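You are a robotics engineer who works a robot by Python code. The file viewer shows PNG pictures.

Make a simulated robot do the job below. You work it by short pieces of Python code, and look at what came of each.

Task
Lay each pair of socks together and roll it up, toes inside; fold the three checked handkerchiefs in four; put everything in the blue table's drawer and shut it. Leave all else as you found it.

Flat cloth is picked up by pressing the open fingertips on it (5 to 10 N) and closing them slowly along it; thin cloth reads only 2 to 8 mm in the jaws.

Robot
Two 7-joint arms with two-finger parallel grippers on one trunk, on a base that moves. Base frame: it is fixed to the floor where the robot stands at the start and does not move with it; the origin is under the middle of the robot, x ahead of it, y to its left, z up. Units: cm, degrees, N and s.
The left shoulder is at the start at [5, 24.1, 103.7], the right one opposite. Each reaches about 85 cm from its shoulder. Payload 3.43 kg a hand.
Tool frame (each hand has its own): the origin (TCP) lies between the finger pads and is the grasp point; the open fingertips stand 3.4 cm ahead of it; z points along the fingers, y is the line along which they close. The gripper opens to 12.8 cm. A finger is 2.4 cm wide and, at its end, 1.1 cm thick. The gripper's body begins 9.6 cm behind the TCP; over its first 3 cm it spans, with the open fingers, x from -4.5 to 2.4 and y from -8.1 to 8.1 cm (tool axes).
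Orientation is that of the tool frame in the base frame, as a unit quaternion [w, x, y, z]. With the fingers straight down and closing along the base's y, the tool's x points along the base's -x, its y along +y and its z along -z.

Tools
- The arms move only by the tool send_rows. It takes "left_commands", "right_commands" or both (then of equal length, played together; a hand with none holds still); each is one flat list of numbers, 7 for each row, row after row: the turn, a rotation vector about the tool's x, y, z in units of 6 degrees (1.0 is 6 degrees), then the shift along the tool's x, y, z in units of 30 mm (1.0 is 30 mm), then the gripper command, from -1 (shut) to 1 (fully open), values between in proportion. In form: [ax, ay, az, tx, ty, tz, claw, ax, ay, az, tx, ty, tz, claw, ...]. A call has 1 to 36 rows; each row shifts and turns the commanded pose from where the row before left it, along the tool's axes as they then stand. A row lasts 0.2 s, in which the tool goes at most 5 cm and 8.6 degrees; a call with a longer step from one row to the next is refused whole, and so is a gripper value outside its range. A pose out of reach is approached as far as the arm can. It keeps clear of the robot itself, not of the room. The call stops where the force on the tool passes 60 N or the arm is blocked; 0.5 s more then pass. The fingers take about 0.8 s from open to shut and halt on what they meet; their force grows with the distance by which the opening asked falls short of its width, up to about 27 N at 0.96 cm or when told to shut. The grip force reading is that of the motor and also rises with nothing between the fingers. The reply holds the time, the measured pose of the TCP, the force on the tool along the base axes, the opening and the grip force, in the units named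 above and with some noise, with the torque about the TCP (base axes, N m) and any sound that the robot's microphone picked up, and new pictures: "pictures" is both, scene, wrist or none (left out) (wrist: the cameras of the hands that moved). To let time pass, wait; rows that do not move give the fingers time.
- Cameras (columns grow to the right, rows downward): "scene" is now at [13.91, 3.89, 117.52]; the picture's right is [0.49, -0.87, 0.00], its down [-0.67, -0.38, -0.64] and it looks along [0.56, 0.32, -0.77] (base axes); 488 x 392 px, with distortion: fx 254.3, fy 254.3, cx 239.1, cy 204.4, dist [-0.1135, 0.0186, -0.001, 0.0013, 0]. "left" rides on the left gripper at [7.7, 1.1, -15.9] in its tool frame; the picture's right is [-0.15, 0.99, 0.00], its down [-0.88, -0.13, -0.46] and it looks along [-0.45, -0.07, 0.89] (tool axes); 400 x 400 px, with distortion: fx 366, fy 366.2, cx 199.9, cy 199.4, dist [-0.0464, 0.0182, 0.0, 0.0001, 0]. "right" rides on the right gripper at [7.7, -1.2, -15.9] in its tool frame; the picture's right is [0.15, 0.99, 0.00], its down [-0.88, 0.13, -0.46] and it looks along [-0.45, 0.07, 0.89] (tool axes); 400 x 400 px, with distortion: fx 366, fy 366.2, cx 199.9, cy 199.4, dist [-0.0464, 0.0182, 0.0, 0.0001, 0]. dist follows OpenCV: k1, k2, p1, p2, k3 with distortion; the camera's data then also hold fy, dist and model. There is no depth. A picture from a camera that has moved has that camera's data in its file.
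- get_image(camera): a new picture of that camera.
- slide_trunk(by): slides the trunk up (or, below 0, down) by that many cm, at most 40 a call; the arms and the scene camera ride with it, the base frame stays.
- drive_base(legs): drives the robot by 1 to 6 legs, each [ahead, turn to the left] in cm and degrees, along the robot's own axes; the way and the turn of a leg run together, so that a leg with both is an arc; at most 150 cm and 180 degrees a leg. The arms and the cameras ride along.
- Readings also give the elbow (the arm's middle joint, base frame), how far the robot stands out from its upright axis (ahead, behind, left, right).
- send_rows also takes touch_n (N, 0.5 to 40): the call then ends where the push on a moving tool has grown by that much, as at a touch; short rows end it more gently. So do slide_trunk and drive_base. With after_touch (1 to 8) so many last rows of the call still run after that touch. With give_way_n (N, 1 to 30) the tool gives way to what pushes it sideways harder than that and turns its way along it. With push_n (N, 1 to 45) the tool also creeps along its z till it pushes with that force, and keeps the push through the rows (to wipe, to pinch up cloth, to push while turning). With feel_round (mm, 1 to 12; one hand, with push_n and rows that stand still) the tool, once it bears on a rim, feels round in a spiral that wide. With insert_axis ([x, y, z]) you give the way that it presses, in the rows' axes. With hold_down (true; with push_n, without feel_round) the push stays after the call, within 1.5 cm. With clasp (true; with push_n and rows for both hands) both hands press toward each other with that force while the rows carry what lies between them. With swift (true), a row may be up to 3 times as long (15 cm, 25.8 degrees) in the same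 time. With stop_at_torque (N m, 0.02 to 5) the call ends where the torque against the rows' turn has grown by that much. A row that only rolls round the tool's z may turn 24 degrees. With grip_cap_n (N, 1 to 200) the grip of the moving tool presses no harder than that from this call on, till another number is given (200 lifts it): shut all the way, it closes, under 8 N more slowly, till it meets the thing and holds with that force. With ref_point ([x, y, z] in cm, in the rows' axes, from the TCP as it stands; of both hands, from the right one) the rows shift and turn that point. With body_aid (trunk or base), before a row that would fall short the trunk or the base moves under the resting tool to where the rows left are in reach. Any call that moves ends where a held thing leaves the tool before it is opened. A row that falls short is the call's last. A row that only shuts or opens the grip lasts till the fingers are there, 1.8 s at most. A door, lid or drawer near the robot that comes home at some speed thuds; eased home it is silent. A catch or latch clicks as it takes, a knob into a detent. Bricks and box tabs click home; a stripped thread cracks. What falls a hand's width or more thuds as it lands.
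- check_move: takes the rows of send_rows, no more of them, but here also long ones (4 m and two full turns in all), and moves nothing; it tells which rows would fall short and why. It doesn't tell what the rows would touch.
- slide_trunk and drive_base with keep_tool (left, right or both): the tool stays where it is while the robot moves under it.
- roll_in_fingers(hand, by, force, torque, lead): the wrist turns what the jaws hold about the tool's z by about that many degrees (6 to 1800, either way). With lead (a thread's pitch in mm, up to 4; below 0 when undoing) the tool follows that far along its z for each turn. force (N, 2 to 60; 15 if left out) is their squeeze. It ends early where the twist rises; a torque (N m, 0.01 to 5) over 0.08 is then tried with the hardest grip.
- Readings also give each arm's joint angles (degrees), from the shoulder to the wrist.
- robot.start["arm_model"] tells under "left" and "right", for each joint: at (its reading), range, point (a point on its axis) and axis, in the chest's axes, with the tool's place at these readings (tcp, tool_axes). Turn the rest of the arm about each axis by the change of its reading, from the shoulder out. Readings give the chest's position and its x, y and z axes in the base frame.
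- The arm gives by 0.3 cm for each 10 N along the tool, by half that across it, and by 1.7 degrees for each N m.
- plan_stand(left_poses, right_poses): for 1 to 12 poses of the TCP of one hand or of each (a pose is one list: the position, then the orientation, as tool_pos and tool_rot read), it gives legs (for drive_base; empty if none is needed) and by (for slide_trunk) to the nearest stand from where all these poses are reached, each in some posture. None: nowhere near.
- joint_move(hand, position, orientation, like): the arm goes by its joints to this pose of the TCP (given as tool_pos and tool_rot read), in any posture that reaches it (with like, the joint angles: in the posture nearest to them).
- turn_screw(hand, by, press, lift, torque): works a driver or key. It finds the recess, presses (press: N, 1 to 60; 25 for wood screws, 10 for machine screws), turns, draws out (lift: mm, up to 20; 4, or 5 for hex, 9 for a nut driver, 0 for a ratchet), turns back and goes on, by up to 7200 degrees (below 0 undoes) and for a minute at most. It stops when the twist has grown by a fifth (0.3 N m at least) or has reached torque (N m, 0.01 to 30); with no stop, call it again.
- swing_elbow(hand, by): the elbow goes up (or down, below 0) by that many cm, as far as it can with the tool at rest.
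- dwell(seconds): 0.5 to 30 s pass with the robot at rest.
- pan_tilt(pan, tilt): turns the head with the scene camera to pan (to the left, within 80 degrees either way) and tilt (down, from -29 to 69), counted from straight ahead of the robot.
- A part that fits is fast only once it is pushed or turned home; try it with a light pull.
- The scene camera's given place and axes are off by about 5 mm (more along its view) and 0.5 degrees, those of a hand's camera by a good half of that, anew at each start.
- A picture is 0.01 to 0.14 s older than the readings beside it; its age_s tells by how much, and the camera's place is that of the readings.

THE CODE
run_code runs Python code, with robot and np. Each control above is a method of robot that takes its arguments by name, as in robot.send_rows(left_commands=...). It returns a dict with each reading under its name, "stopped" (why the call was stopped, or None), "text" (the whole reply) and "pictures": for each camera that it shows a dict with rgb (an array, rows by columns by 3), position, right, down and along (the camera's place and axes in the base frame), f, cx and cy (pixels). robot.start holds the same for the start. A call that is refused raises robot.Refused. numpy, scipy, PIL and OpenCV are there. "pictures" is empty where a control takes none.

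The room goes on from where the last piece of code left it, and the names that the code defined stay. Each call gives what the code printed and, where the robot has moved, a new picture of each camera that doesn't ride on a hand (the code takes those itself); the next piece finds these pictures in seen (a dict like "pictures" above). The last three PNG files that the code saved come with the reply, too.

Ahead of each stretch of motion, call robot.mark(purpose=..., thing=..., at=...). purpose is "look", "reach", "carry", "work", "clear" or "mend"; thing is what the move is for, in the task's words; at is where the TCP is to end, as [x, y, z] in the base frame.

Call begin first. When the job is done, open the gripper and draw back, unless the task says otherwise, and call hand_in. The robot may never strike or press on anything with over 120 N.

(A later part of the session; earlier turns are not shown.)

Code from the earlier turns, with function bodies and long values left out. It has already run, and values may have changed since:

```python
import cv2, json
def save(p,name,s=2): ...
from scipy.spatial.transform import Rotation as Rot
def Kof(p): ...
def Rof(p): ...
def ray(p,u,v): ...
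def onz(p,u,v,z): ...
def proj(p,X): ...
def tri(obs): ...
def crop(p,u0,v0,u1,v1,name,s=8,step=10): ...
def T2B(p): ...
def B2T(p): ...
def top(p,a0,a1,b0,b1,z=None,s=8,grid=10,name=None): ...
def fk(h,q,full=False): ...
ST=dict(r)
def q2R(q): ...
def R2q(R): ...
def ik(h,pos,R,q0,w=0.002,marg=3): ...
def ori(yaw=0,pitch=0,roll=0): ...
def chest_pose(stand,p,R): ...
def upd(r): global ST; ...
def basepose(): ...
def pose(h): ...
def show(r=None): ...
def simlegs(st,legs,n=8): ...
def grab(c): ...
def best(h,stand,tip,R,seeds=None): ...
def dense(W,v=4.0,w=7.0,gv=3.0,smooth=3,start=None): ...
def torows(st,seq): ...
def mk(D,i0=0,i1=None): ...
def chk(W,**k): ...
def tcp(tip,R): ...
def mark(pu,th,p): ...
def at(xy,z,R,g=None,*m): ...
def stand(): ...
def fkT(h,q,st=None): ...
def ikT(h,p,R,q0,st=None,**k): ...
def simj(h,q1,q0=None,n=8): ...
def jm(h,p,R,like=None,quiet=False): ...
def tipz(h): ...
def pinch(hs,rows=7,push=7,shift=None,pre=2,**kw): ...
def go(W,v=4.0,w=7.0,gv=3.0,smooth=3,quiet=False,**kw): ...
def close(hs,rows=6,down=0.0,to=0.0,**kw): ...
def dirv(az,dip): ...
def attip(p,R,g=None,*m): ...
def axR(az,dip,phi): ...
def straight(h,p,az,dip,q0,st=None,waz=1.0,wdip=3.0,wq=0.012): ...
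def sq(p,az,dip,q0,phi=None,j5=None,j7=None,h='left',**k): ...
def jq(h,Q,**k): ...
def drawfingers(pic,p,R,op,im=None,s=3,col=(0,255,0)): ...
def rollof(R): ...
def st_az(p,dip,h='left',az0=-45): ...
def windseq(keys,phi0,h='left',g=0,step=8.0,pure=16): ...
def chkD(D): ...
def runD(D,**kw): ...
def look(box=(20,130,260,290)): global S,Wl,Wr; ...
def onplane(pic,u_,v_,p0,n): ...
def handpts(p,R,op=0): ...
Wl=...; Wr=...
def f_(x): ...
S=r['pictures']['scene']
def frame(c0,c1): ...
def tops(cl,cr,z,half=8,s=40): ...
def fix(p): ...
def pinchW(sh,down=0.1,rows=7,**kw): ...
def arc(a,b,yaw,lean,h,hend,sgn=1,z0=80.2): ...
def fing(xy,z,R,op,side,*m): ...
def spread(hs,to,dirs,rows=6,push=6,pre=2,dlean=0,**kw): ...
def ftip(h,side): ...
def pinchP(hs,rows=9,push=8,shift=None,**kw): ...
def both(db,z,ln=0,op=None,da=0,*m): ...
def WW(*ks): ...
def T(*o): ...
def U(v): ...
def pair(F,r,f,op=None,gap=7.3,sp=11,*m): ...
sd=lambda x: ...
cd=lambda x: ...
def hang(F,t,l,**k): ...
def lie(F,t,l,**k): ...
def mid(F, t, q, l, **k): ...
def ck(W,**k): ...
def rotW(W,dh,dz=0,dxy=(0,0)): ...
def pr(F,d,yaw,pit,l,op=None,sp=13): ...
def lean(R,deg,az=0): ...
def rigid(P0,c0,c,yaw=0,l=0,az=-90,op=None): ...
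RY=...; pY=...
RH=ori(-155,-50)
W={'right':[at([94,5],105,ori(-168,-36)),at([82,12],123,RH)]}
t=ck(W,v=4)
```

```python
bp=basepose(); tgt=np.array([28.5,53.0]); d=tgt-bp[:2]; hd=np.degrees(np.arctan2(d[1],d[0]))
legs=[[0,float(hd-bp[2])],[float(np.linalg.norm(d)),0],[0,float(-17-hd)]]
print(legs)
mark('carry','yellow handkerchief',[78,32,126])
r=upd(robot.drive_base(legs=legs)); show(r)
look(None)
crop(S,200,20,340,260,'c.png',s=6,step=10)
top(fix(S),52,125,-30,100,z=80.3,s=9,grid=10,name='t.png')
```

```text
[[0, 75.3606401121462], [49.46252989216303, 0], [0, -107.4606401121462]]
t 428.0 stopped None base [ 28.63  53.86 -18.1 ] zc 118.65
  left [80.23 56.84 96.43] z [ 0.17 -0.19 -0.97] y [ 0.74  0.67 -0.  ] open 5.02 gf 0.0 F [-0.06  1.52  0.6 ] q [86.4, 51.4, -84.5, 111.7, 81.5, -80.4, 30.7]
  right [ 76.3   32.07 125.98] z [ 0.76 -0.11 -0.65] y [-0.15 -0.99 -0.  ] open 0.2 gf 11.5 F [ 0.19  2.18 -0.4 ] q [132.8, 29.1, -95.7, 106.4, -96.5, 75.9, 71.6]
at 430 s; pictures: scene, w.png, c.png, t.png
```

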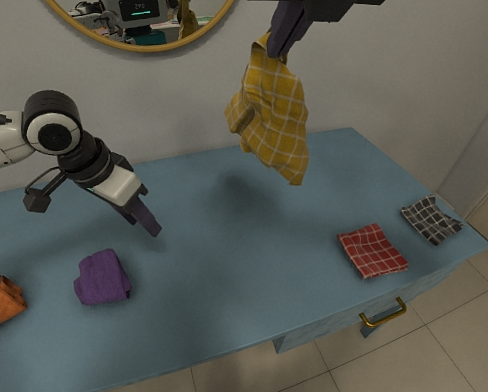

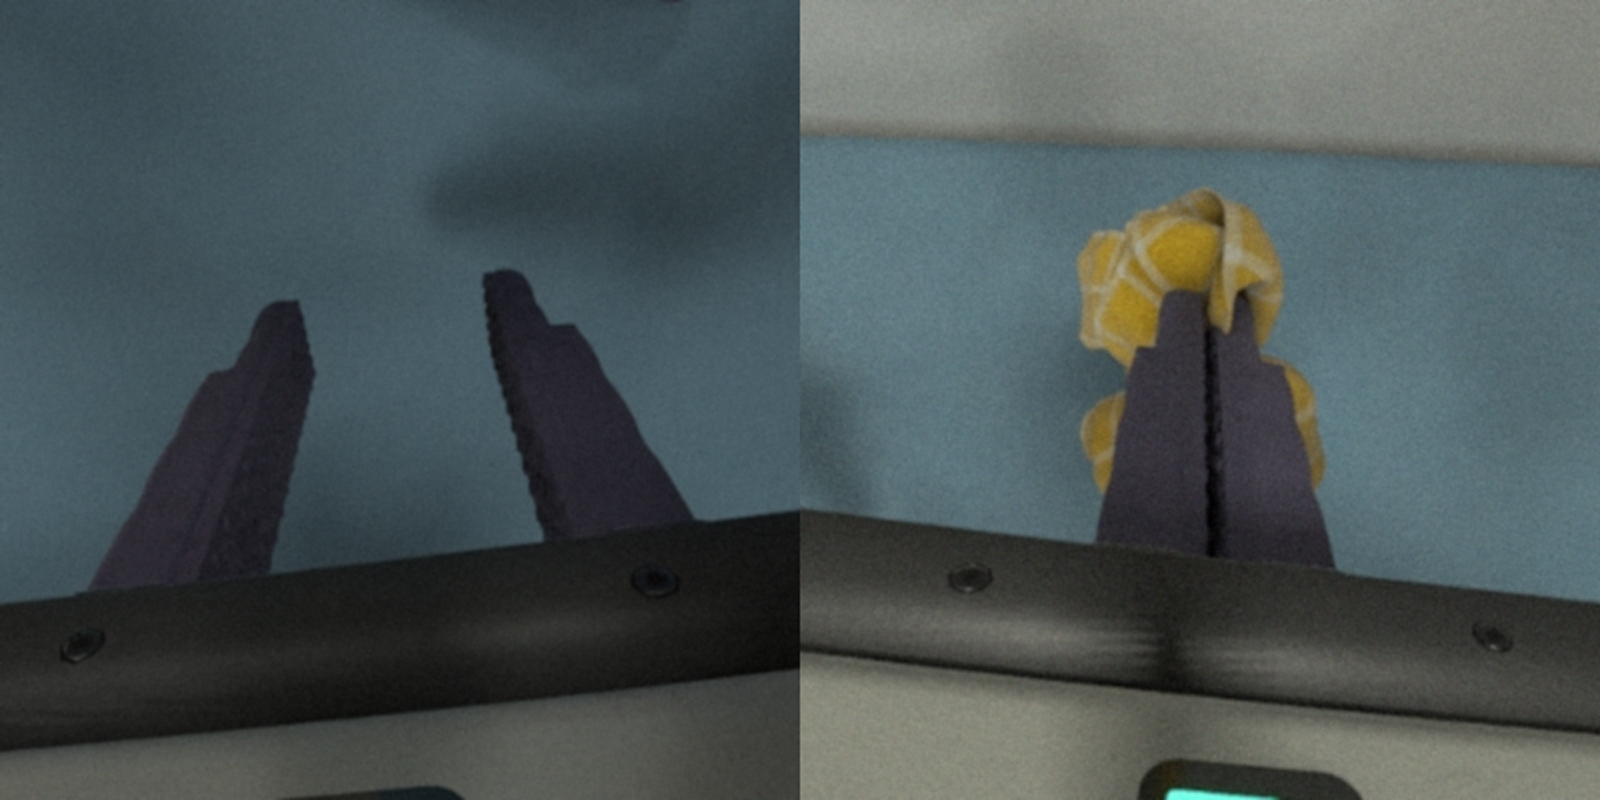

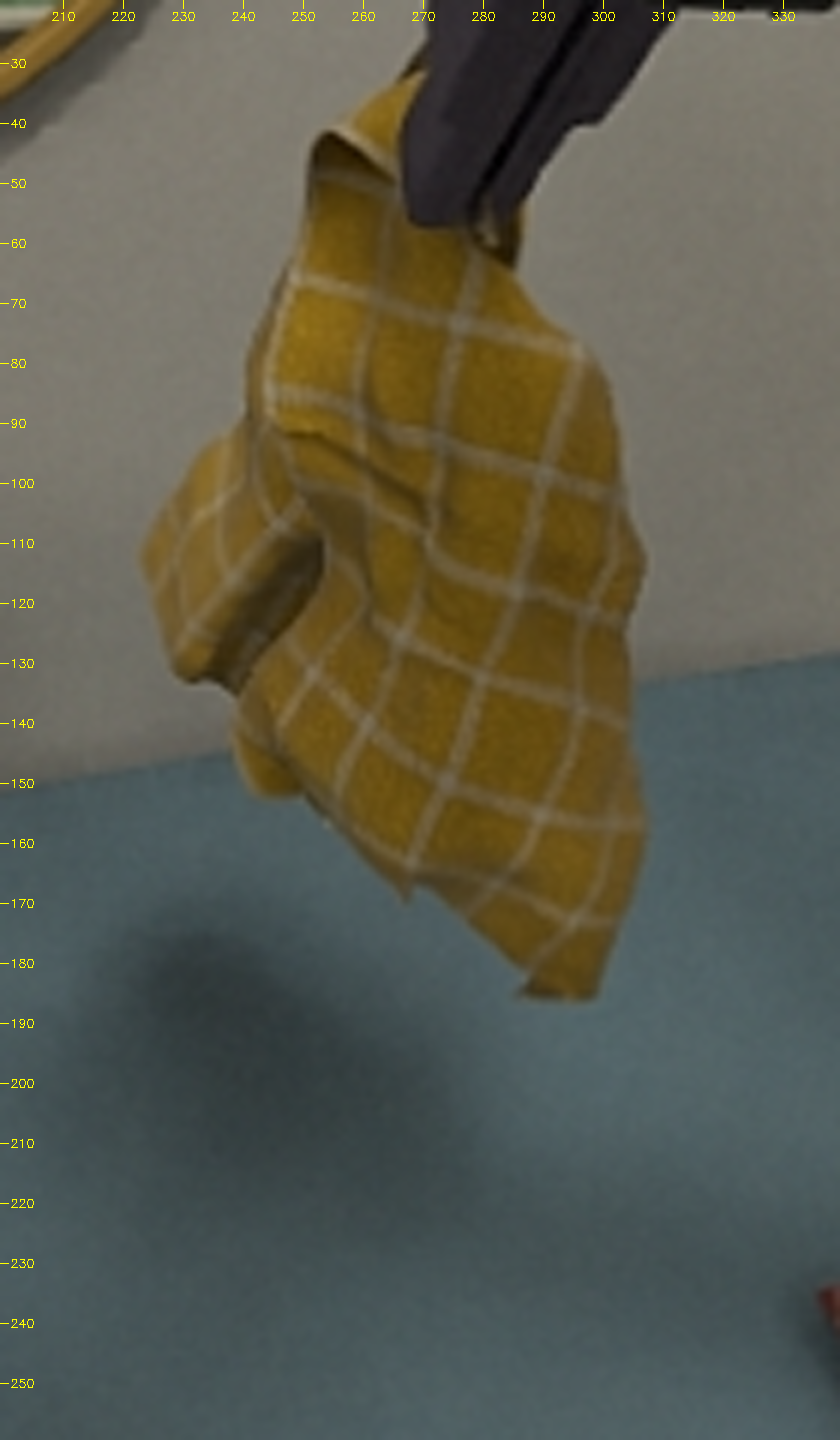

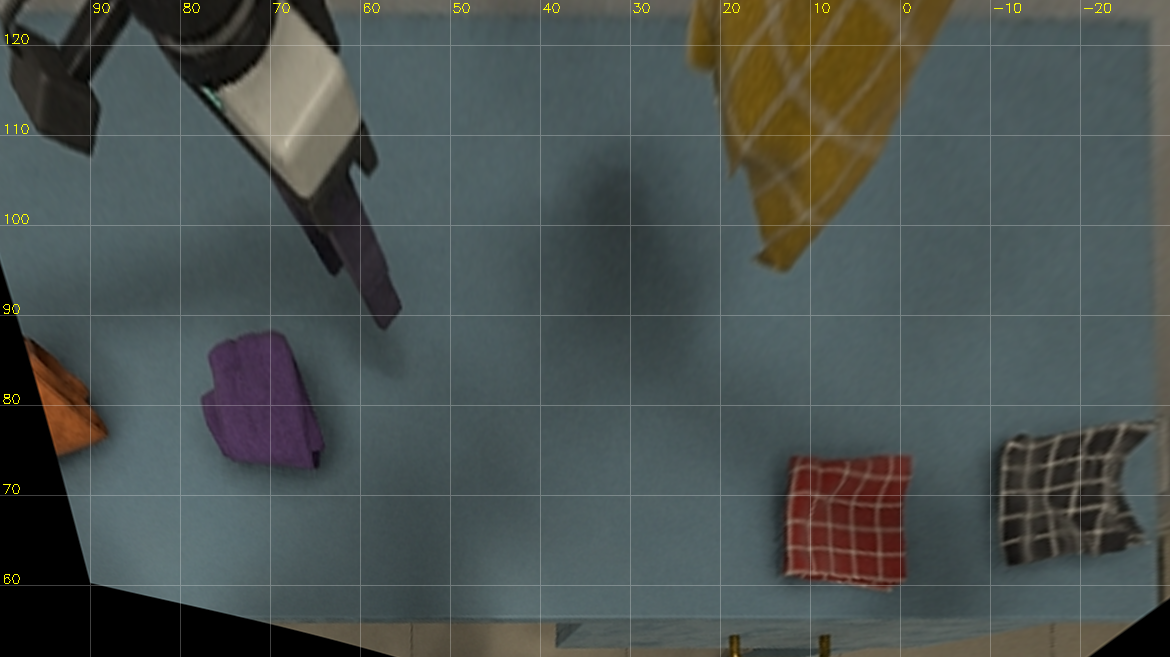

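```python
print(pose('left')[1], axR(-80,10,0))
for az,dip,p in [(-80,8,[76,52,111]),(-75,12,[74,52,112]),(-70,15,[73,51,112])]:
    RLs=axR(az,dip,0)
    W={'left':[(np.array(p,float),RLs,9)]}
    t=ck(W,v=4,w=8); print(az,t)
    for ph in [180,90,-90]:
        print('  phi',ph,np.degrees(Rot.from_matrix(pose('left')[1].T@axR(az,dip,ph)).magnitude()).round(),ck({'left':[(np.array(p,float),axR(az,dip,ph),9)]},v=4,w=8))
```

```text
[[-0.65  0.74  0.17]
 [ 0.72  0.67 -0.19]
 [-0.26 -0.   -0.97]] [[ 0.03 -0.98  0.17]
 [-0.17 -0.17 -0.97]
 [ 0.98  0.   -0.17]]
-80 22: every row is in reach
  phi 180 74.0 12: every row is in reach
  phi 90 92.0 14: every row is in reach
  phi -90 128.0 19: every row is in reach
-75 23: every row is in reach
  phi 180 68.0 11: every row is in reach
  phi 90 91.0 14: every row is in reach
  phi -90 124.0 18: every row is in reach
-70 23: every row is in reach
  phi 180 64.0 10: every row is in reach
  phi 90 92.0 14: every row is in reach
  phi -90 119.0 17: left hand would fall short: row 12 (row 12: joint 4 at its end (1 is at the shoulder); short by 1.3 cm and 8.0 degrees
at 431 s; pictures: scene
```

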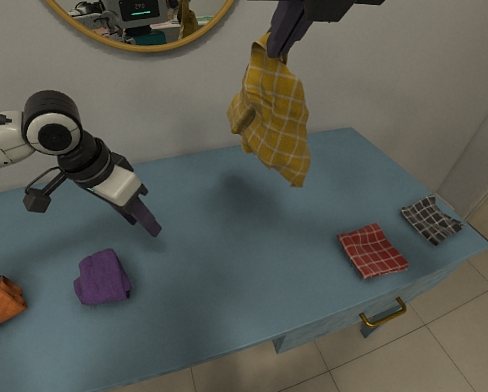

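```python
RLs=axR(-75,22,180)
W={'left':[(np.array([75,50,101.]),RLs,9)]}
t=ck(W,v=4,w=8); print(t)
if 'every' in t:
    mark('reach','yellow handkerchief',W['left'][-1][0])
    r=go(W,v=4,w=8)
    look(None)
    save(Wl['rgb'][::-1,::-1],'l.png',3)
    crop(S,200,20,340,220,'c.png',s=6,step=10)
```

```text
10: every row is in reach
t 432.9 stopped None base [ 28.63  53.86 -18.  ] zc 118.65
  left [ 75.08  50.05 100.96] z [ 0.24 -0.89 -0.38] y [0.97 0.26 0.01] open 8.9 gf 0.0 F [-0.39  2.61 -2.  ] q [65.5, 72.7, -82.2, 129.2, 73.9, -14.7, 0.4]
  right [ 76.33  32.11 125.98] z [ 0.76 -0.11 -0.65] y [-0.14 -0.99 -0.  ] open 0.2 gf 11.4 F [ 0.29  2.14 -0.3 ] q [132.8, 29.1, -95.7, 106.4, -96.5, 75.9, 71.6]
  > left joints allow a turn about the tool's z of: [330.0, -180.0]
at 433 s; pictures: scene, w.png, l.png, c.png
```

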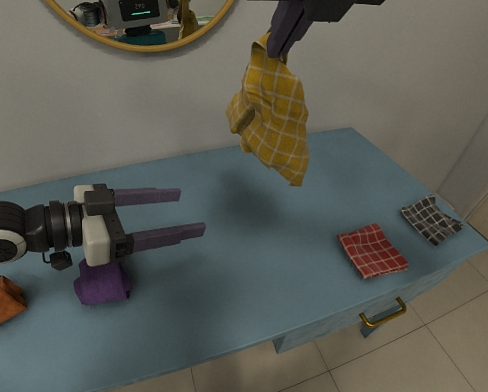

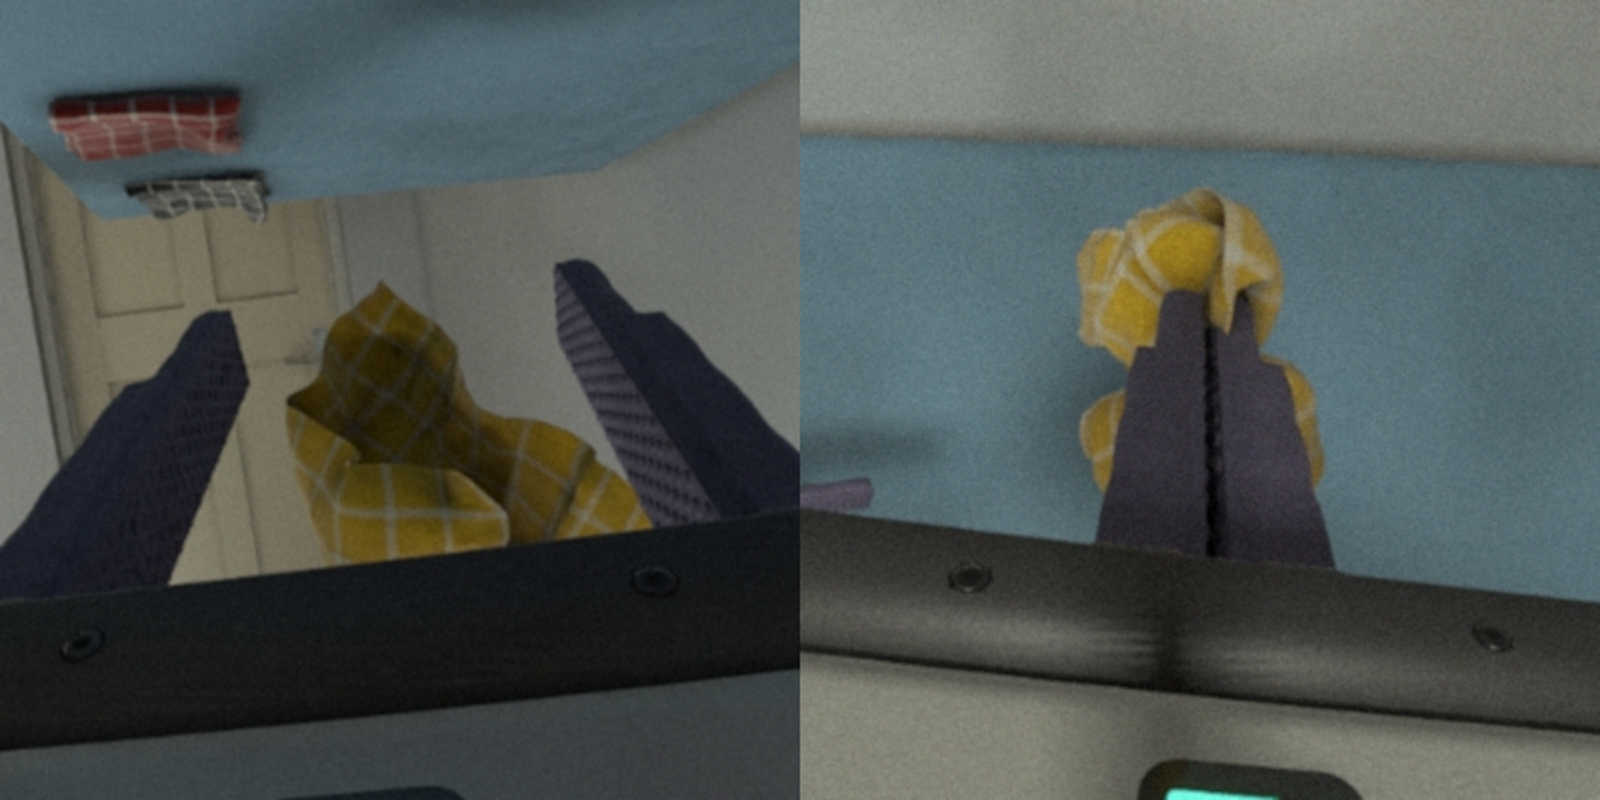

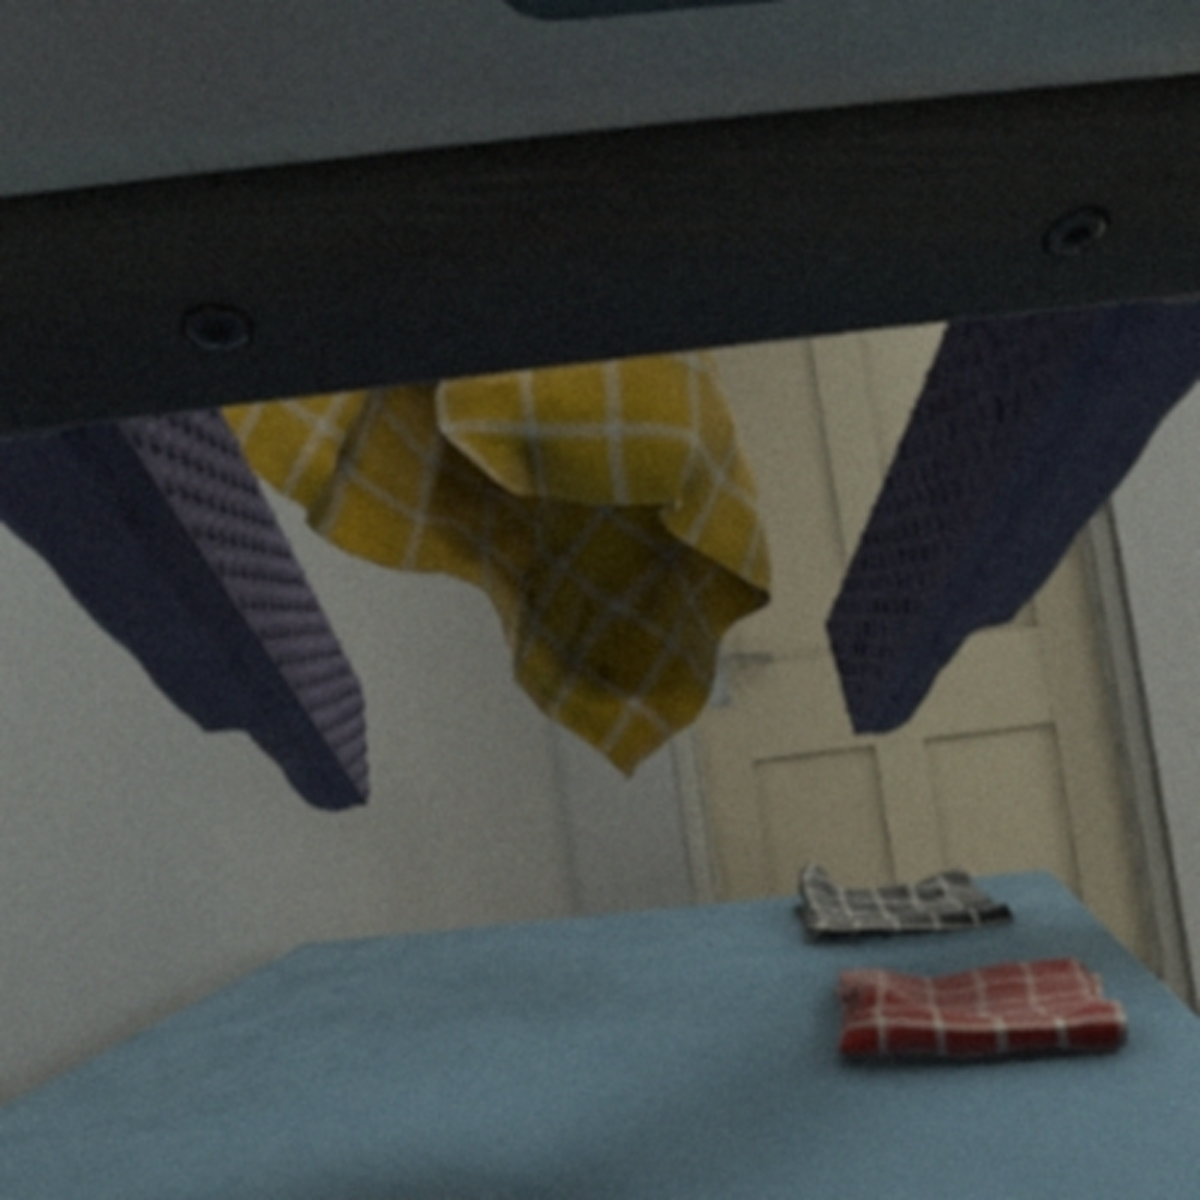

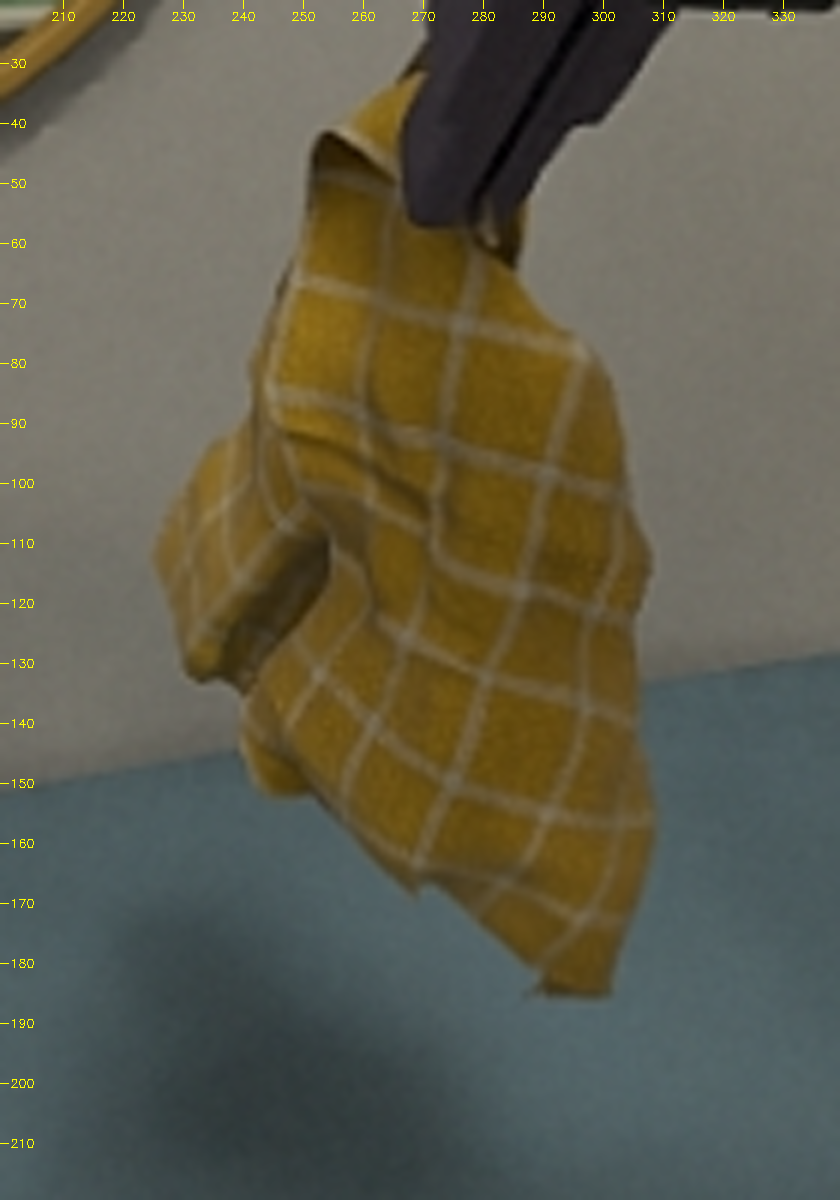

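```python
Sf=fix(S)
fl=lambda x,y:(Wl,399.5-(x+.5)/3,399.5-(y+.5)/3)
print('low',T(fl(630,775),(Sf,287,185.5)),T(fl(630,775),(Sf,301,185.5)))
print('kink',T(fl(768,598),(Sf,269,168)))
for nm,pl in [('P1',(440,425)),('P2',(530,497)),('P3',(620,505)),('P4',(682,500)),('X',(617,430)),('Y',(695,432))]:
    for ps in [(240,137),(243,150),(251,152),(246,140),(231,132),(257,152)]:
        X,e=T(fl(*pl),(Sf,*ps))
        if e[0]<0.5: print(nm,ps,X,e)
im=Wl['rgb'][::-1,::-1].astype(float); im=np.clip(im*2.0,0,255).astype(np.uint8)
crop({'rgb':im},60,105,280,270,'l.png',s=7,step=10)
im=np.clip(S['rgb'].astype(float)*1.7,0,255).astype(np.uint8)
crop({'rgb':im},215,85,315,195,'c.png',s=11,step=10)
```

```text
low (array([79.6, 26.2, 96.7]), [0.06, 0.06]) (array([80. , 22.7, 96.1]), [0.42, 0.42])
kink (array([ 74.7,  32.5, 103.8]), [2.25, 2.25])
P1 (240, 137) [ 82.1  36.  108.8] [0.15, 0.15]
P1 (246, 140) [ 82.   35.2 108.6] [0.37, 0.37]
P2 (251, 152) [ 80.1  34.5 106.4] [0.25, 0.25]
P2 (257, 152) [ 80.2  33.4 106.4] [0.01, 0.01]
X (257, 152) [ 77.1  34.5 108.1] [0.4, 0.4]
at 433 s; pictures: l.png, c.png
```

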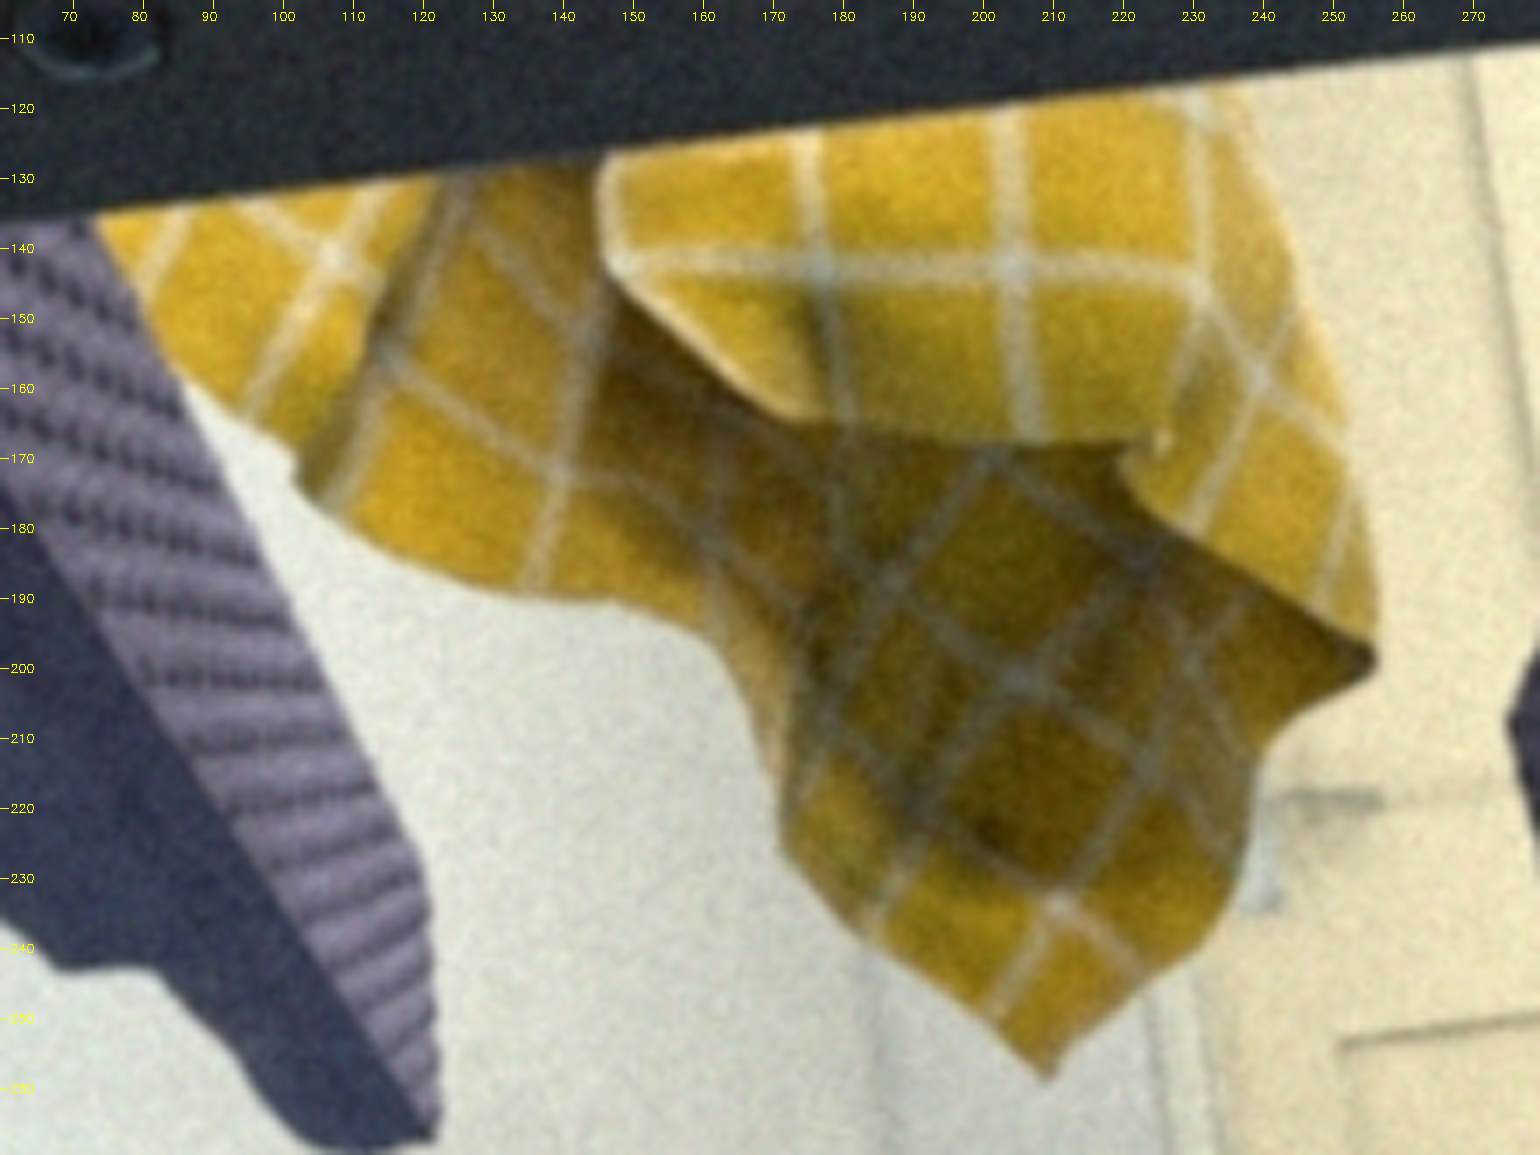

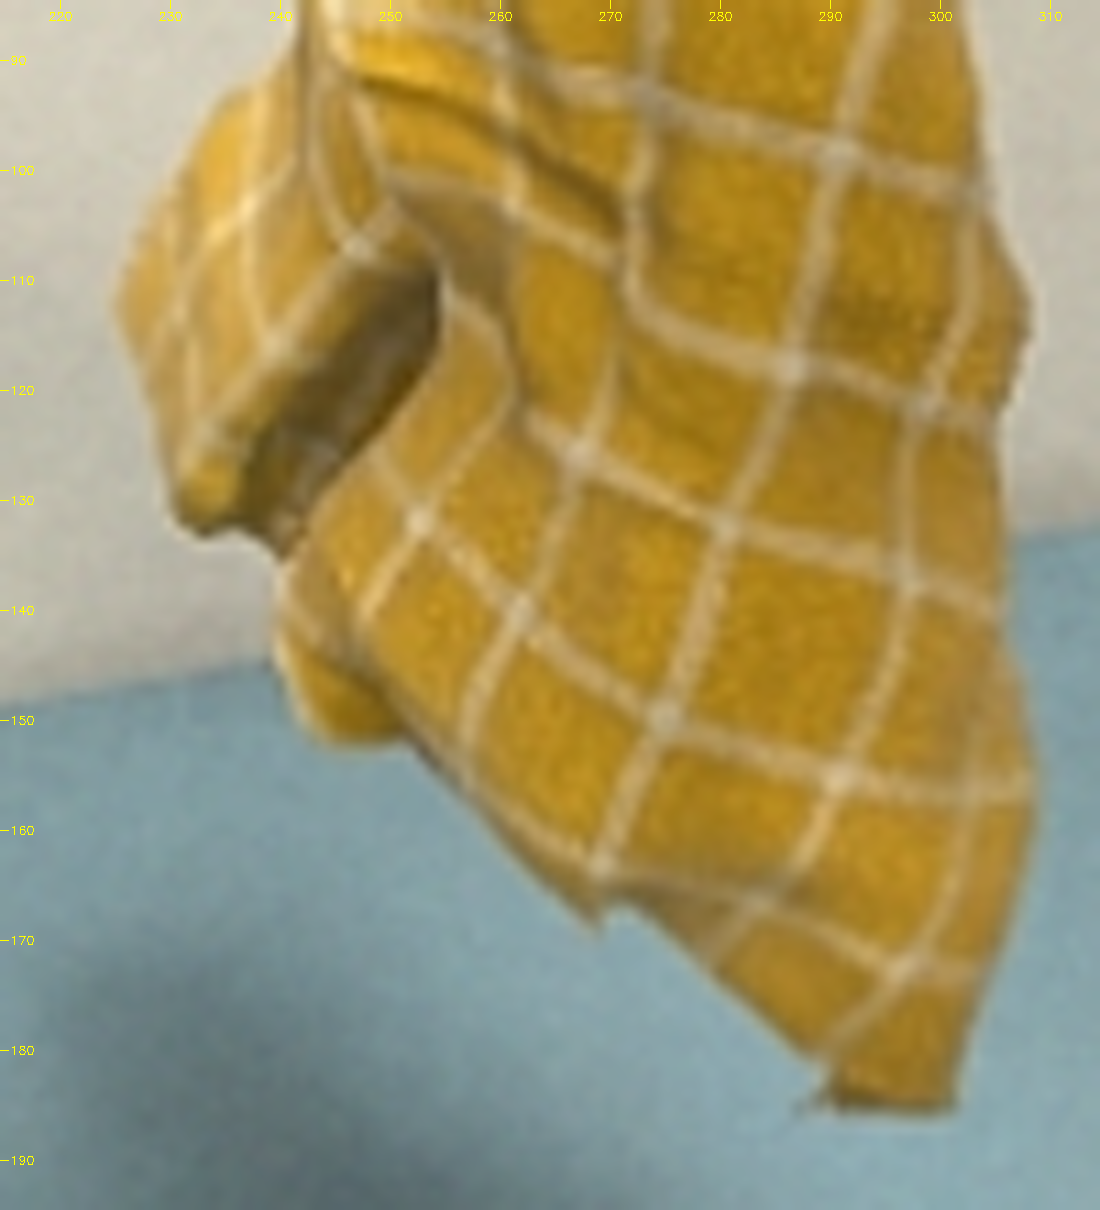

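```python
pR,RRn=pose('right'); cR=np.array([79.5,31,0]); Mz=Rot.from_euler('z',60,degrees=True).as_matrix(); sh=np.array([-3,2,0])
mv=lambda p:Mz@(np.array(p)-cR)+cR+sh
print('corner ->',mv([80.2,35.3,106.5]),mv([82.1,36,108.8]),mv([77.1,34.5,108.1]),'lobe',mv([86.5,33,107.5]))
RLs=axR(-100,10,180); pc=mv([80.2,35.3,106.5])
W={'right':[(mv(pR),Mz@RRn,None)],'left':[(pc-RLs[:,2]*14+[0,0,-0.5],RLs,6)]}
t=ck(W,v=3,w=6); print(t)
if 'every' in t:
    mark('reach','yellow handkerchief',W['left'][-1][0])
    r=go(W,v=3,w=6,smooth=4)
    r=upd(robot.dwell(seconds=0.6))
    look(None)
    br_=lambda p,k:{'rgb':np.clip(p['rgb'].astype(float)*k,0,255).astype(np.uint8)}
    crop(br_(Wl,1.7),80,80,320,300,'l.png',s=5,step=10)
    crop(br_(S,1.5),180,20,320,220,'c.png',s=6,step=10)
```

```text
corner -> [ 73.13  35.76 106.5 ] [ 73.47  37.75 108.8 ] [ 72.27  32.67 108.1 ] lobe [ 78.27  40.06 107.5 ]
12: every row is in reach
t 435.9 stopped None base [ 28.63  53.86 -18.  ] zc 118.75
  left [ 75.48  49.33 108.43] z [-0.17 -0.97 -0.17] y [ 0.99 -0.17 -0.01] open 6.21 gf 0.1 F [-1.09  2.45 -2.9 ] q [54.0, 63.4, -57.3, 108.2, 146.7, -44.5, -73.0]
  right [ 73.97  30.8  126.01] z [ 0.47  0.6  -0.64] y [ 0.79 -0.62  0.  ] open 0.2 gf 11.4 F [-1.13 -0.42 -1.1 ] q [111.5, 46.0, -77.9, 93.8, -58.3, 67.4, -15.9]
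  > left joints allow a turn about the tool's z of: [120.0, -250.0]
  > right joints allow a turn about the tool's z of: [230.0, -160.0]
at 439 s; pictures: scene, w.png, l.png, c.png
```

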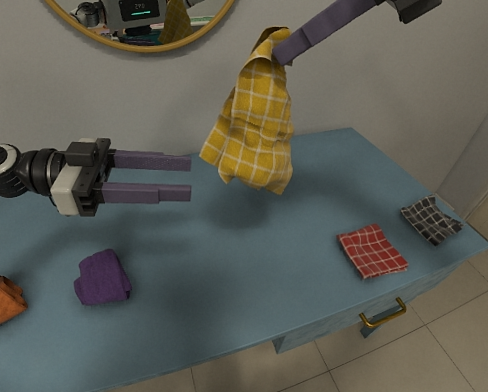

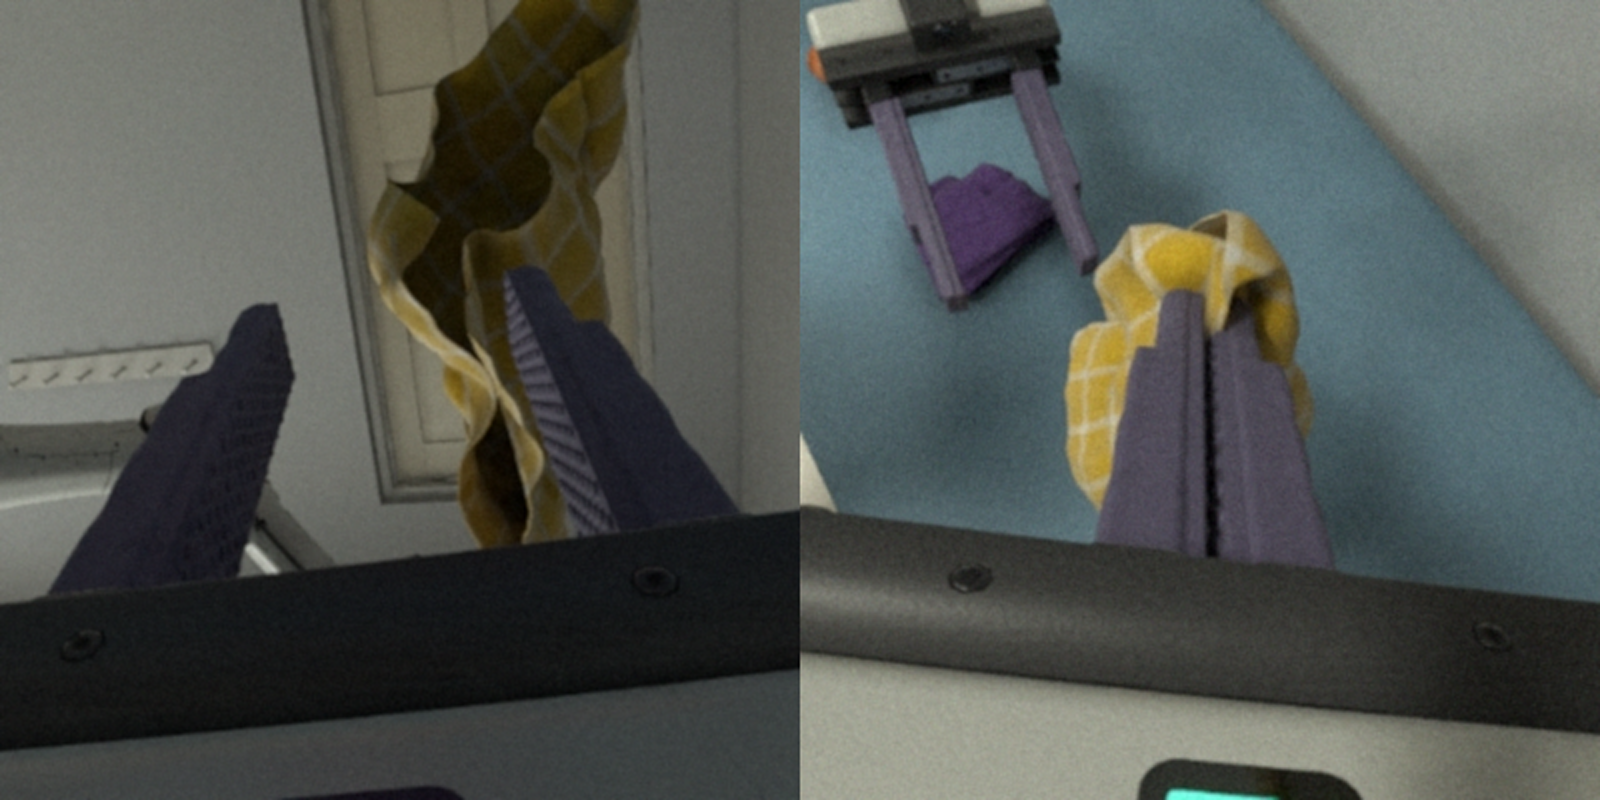

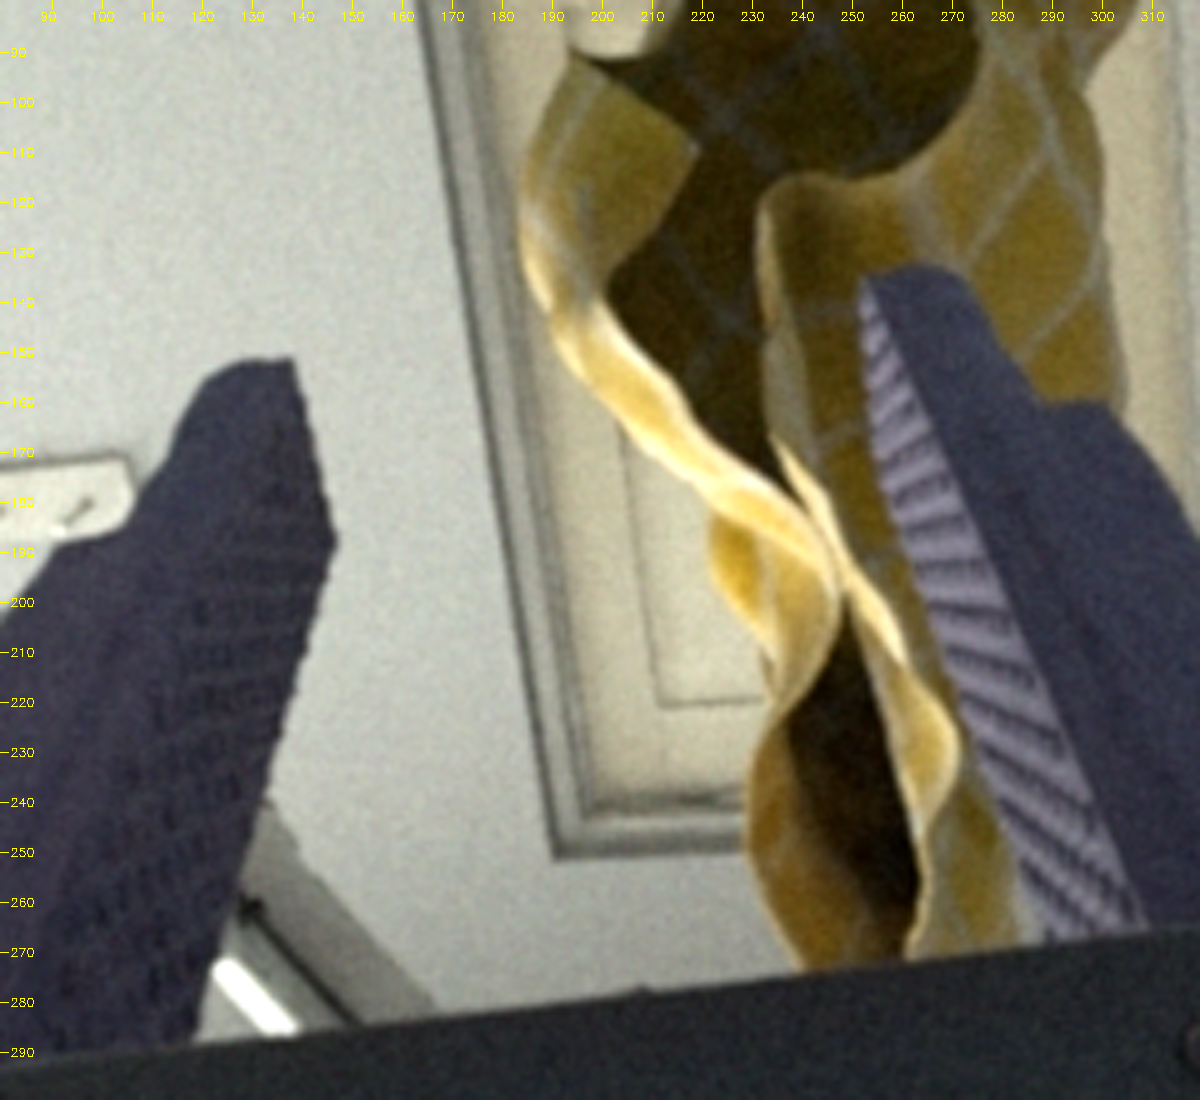

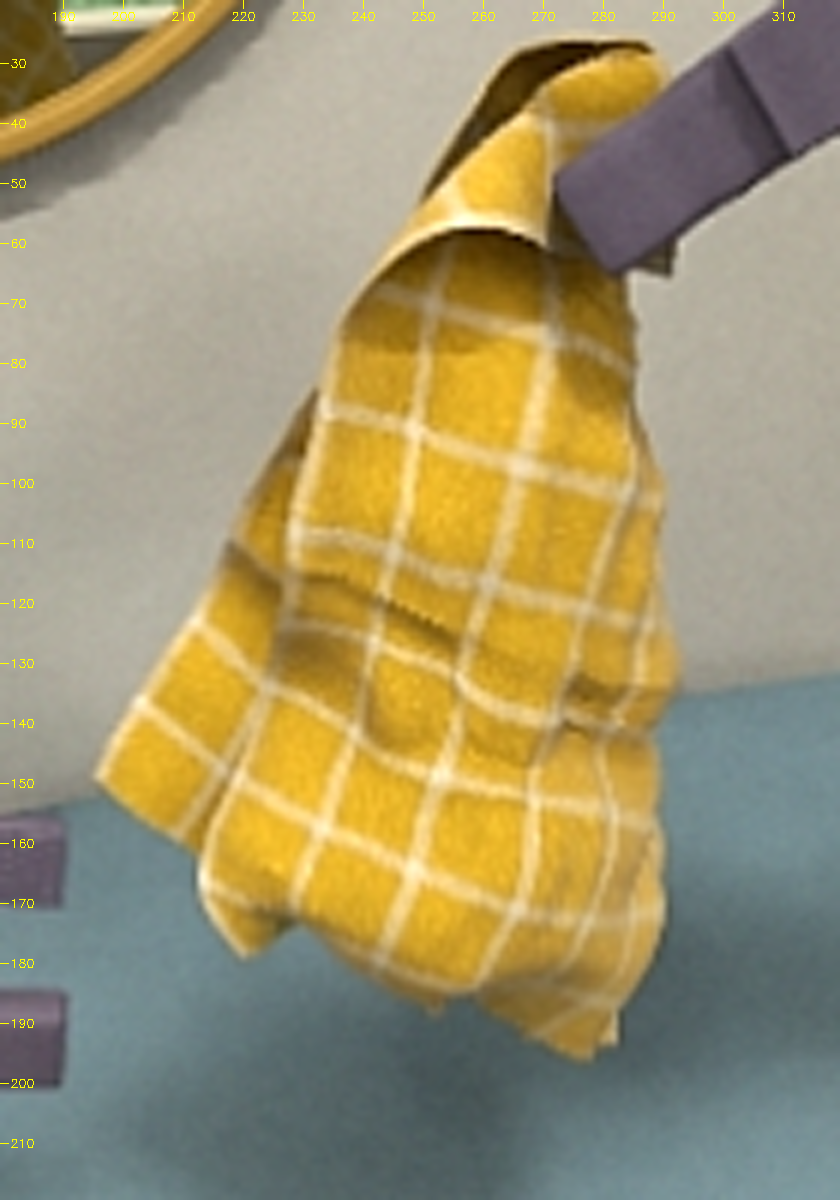

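```python
Sf=fix(S)
print('far corner',T((Wl,233,121),(Sf,195.5,149)),T((Wl,236,116),(Sf,195.5,149)))
print('far h1',T((Wl,234,143),(Sf,203,136)),'h2',T((Wl,236,167),(Sf,212,123)))
print('far b1',T((Wl,262,116),(Sf,209,159)),T((Wl,250,116),(Sf,209,159)))
print('near corner',T((Wl,219,110),(Sf,221,178.5)),T((Wl,194,91),(Sf,221,178.5)))
print('near P1',T((Wl,184,122),(Sf,213,166)),T((Wl,200,142),(Sf,213,166)))
print('near h2',T((Wl,222,175),(Sf,219,150)),T((Wl,200,150),(Sf,219,150)),T((Wl,243,188),(Sf,225,134)))
print(ftip('left',1),ftip('left',-1),proj(Sf,T2B(np.array([ftip('left',1),ftip('left',-1)]))))
```

```text
far corner (array([ 78.2,  44.5, 107.8]), [2.41, 2.41]) (array([ 78.4,  44.5, 107.6]), [2.47, 2.47])
far h1 (array([ 78. ,  42.9, 109.7]), [2.74, 2.74]) h2 (array([ 77.7,  41.2, 111.8]), [2.81, 2.81])
far b1 (array([ 79. ,  42.5, 106.7]), [0.91, 0.91]) (array([ 78.4,  42.5, 106.8]), [1.16, 1.16])
near corner (array([ 75.8,  41.4, 105.5]), [0.2, 0.2]) (array([ 75. ,  41.6, 104.8]), [1.22, 1.22])
near P1 (array([ 74.7,  42.8, 107.1]), [1.84, 1.84]) (array([ 75. ,  42.7, 107.9]), [1.03, 1.03])
near h2 (array([ 75.8,  41.3, 110.4]), [0.79, 0.79]) (array([ 75.1,  41.4, 109.5]), [1.96, 1.96]) (array([ 77. ,  39.8, 112.1]), [0.95, 0.95])
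[ 78.36  45.44 107.82] [ 71.46  46.63 107.86] [[193.13 164.12]
 [193.69 192.52]]
at 439 s; pictures: none, as the robot has not moved
```

```python
ims=[]
for i in range(2):
    S=grab('scene'); Wl=grab('left')
    ims.append(np.hstack([cv2.resize(br_(S,1.5)['rgb'][20:220,170:320],(450,600)),cv2.resize(br_(Wl,1.7)['rgb'][0:300,120:345],(450,600))]))
save(np.hstack(ims),'w.png',1)
crop(br_(Wl,1.7),120,40,340,280,'l.png',s=5,step=10)
crop(br_(S,1.5),180,20,320,220,'c.png',s=6,step=10)
print(S.get('age_s'),Wl.get('age_s'))
```

```text
0.071 0.075
at 440 s; pictures: w.png, l.png, c.png
```

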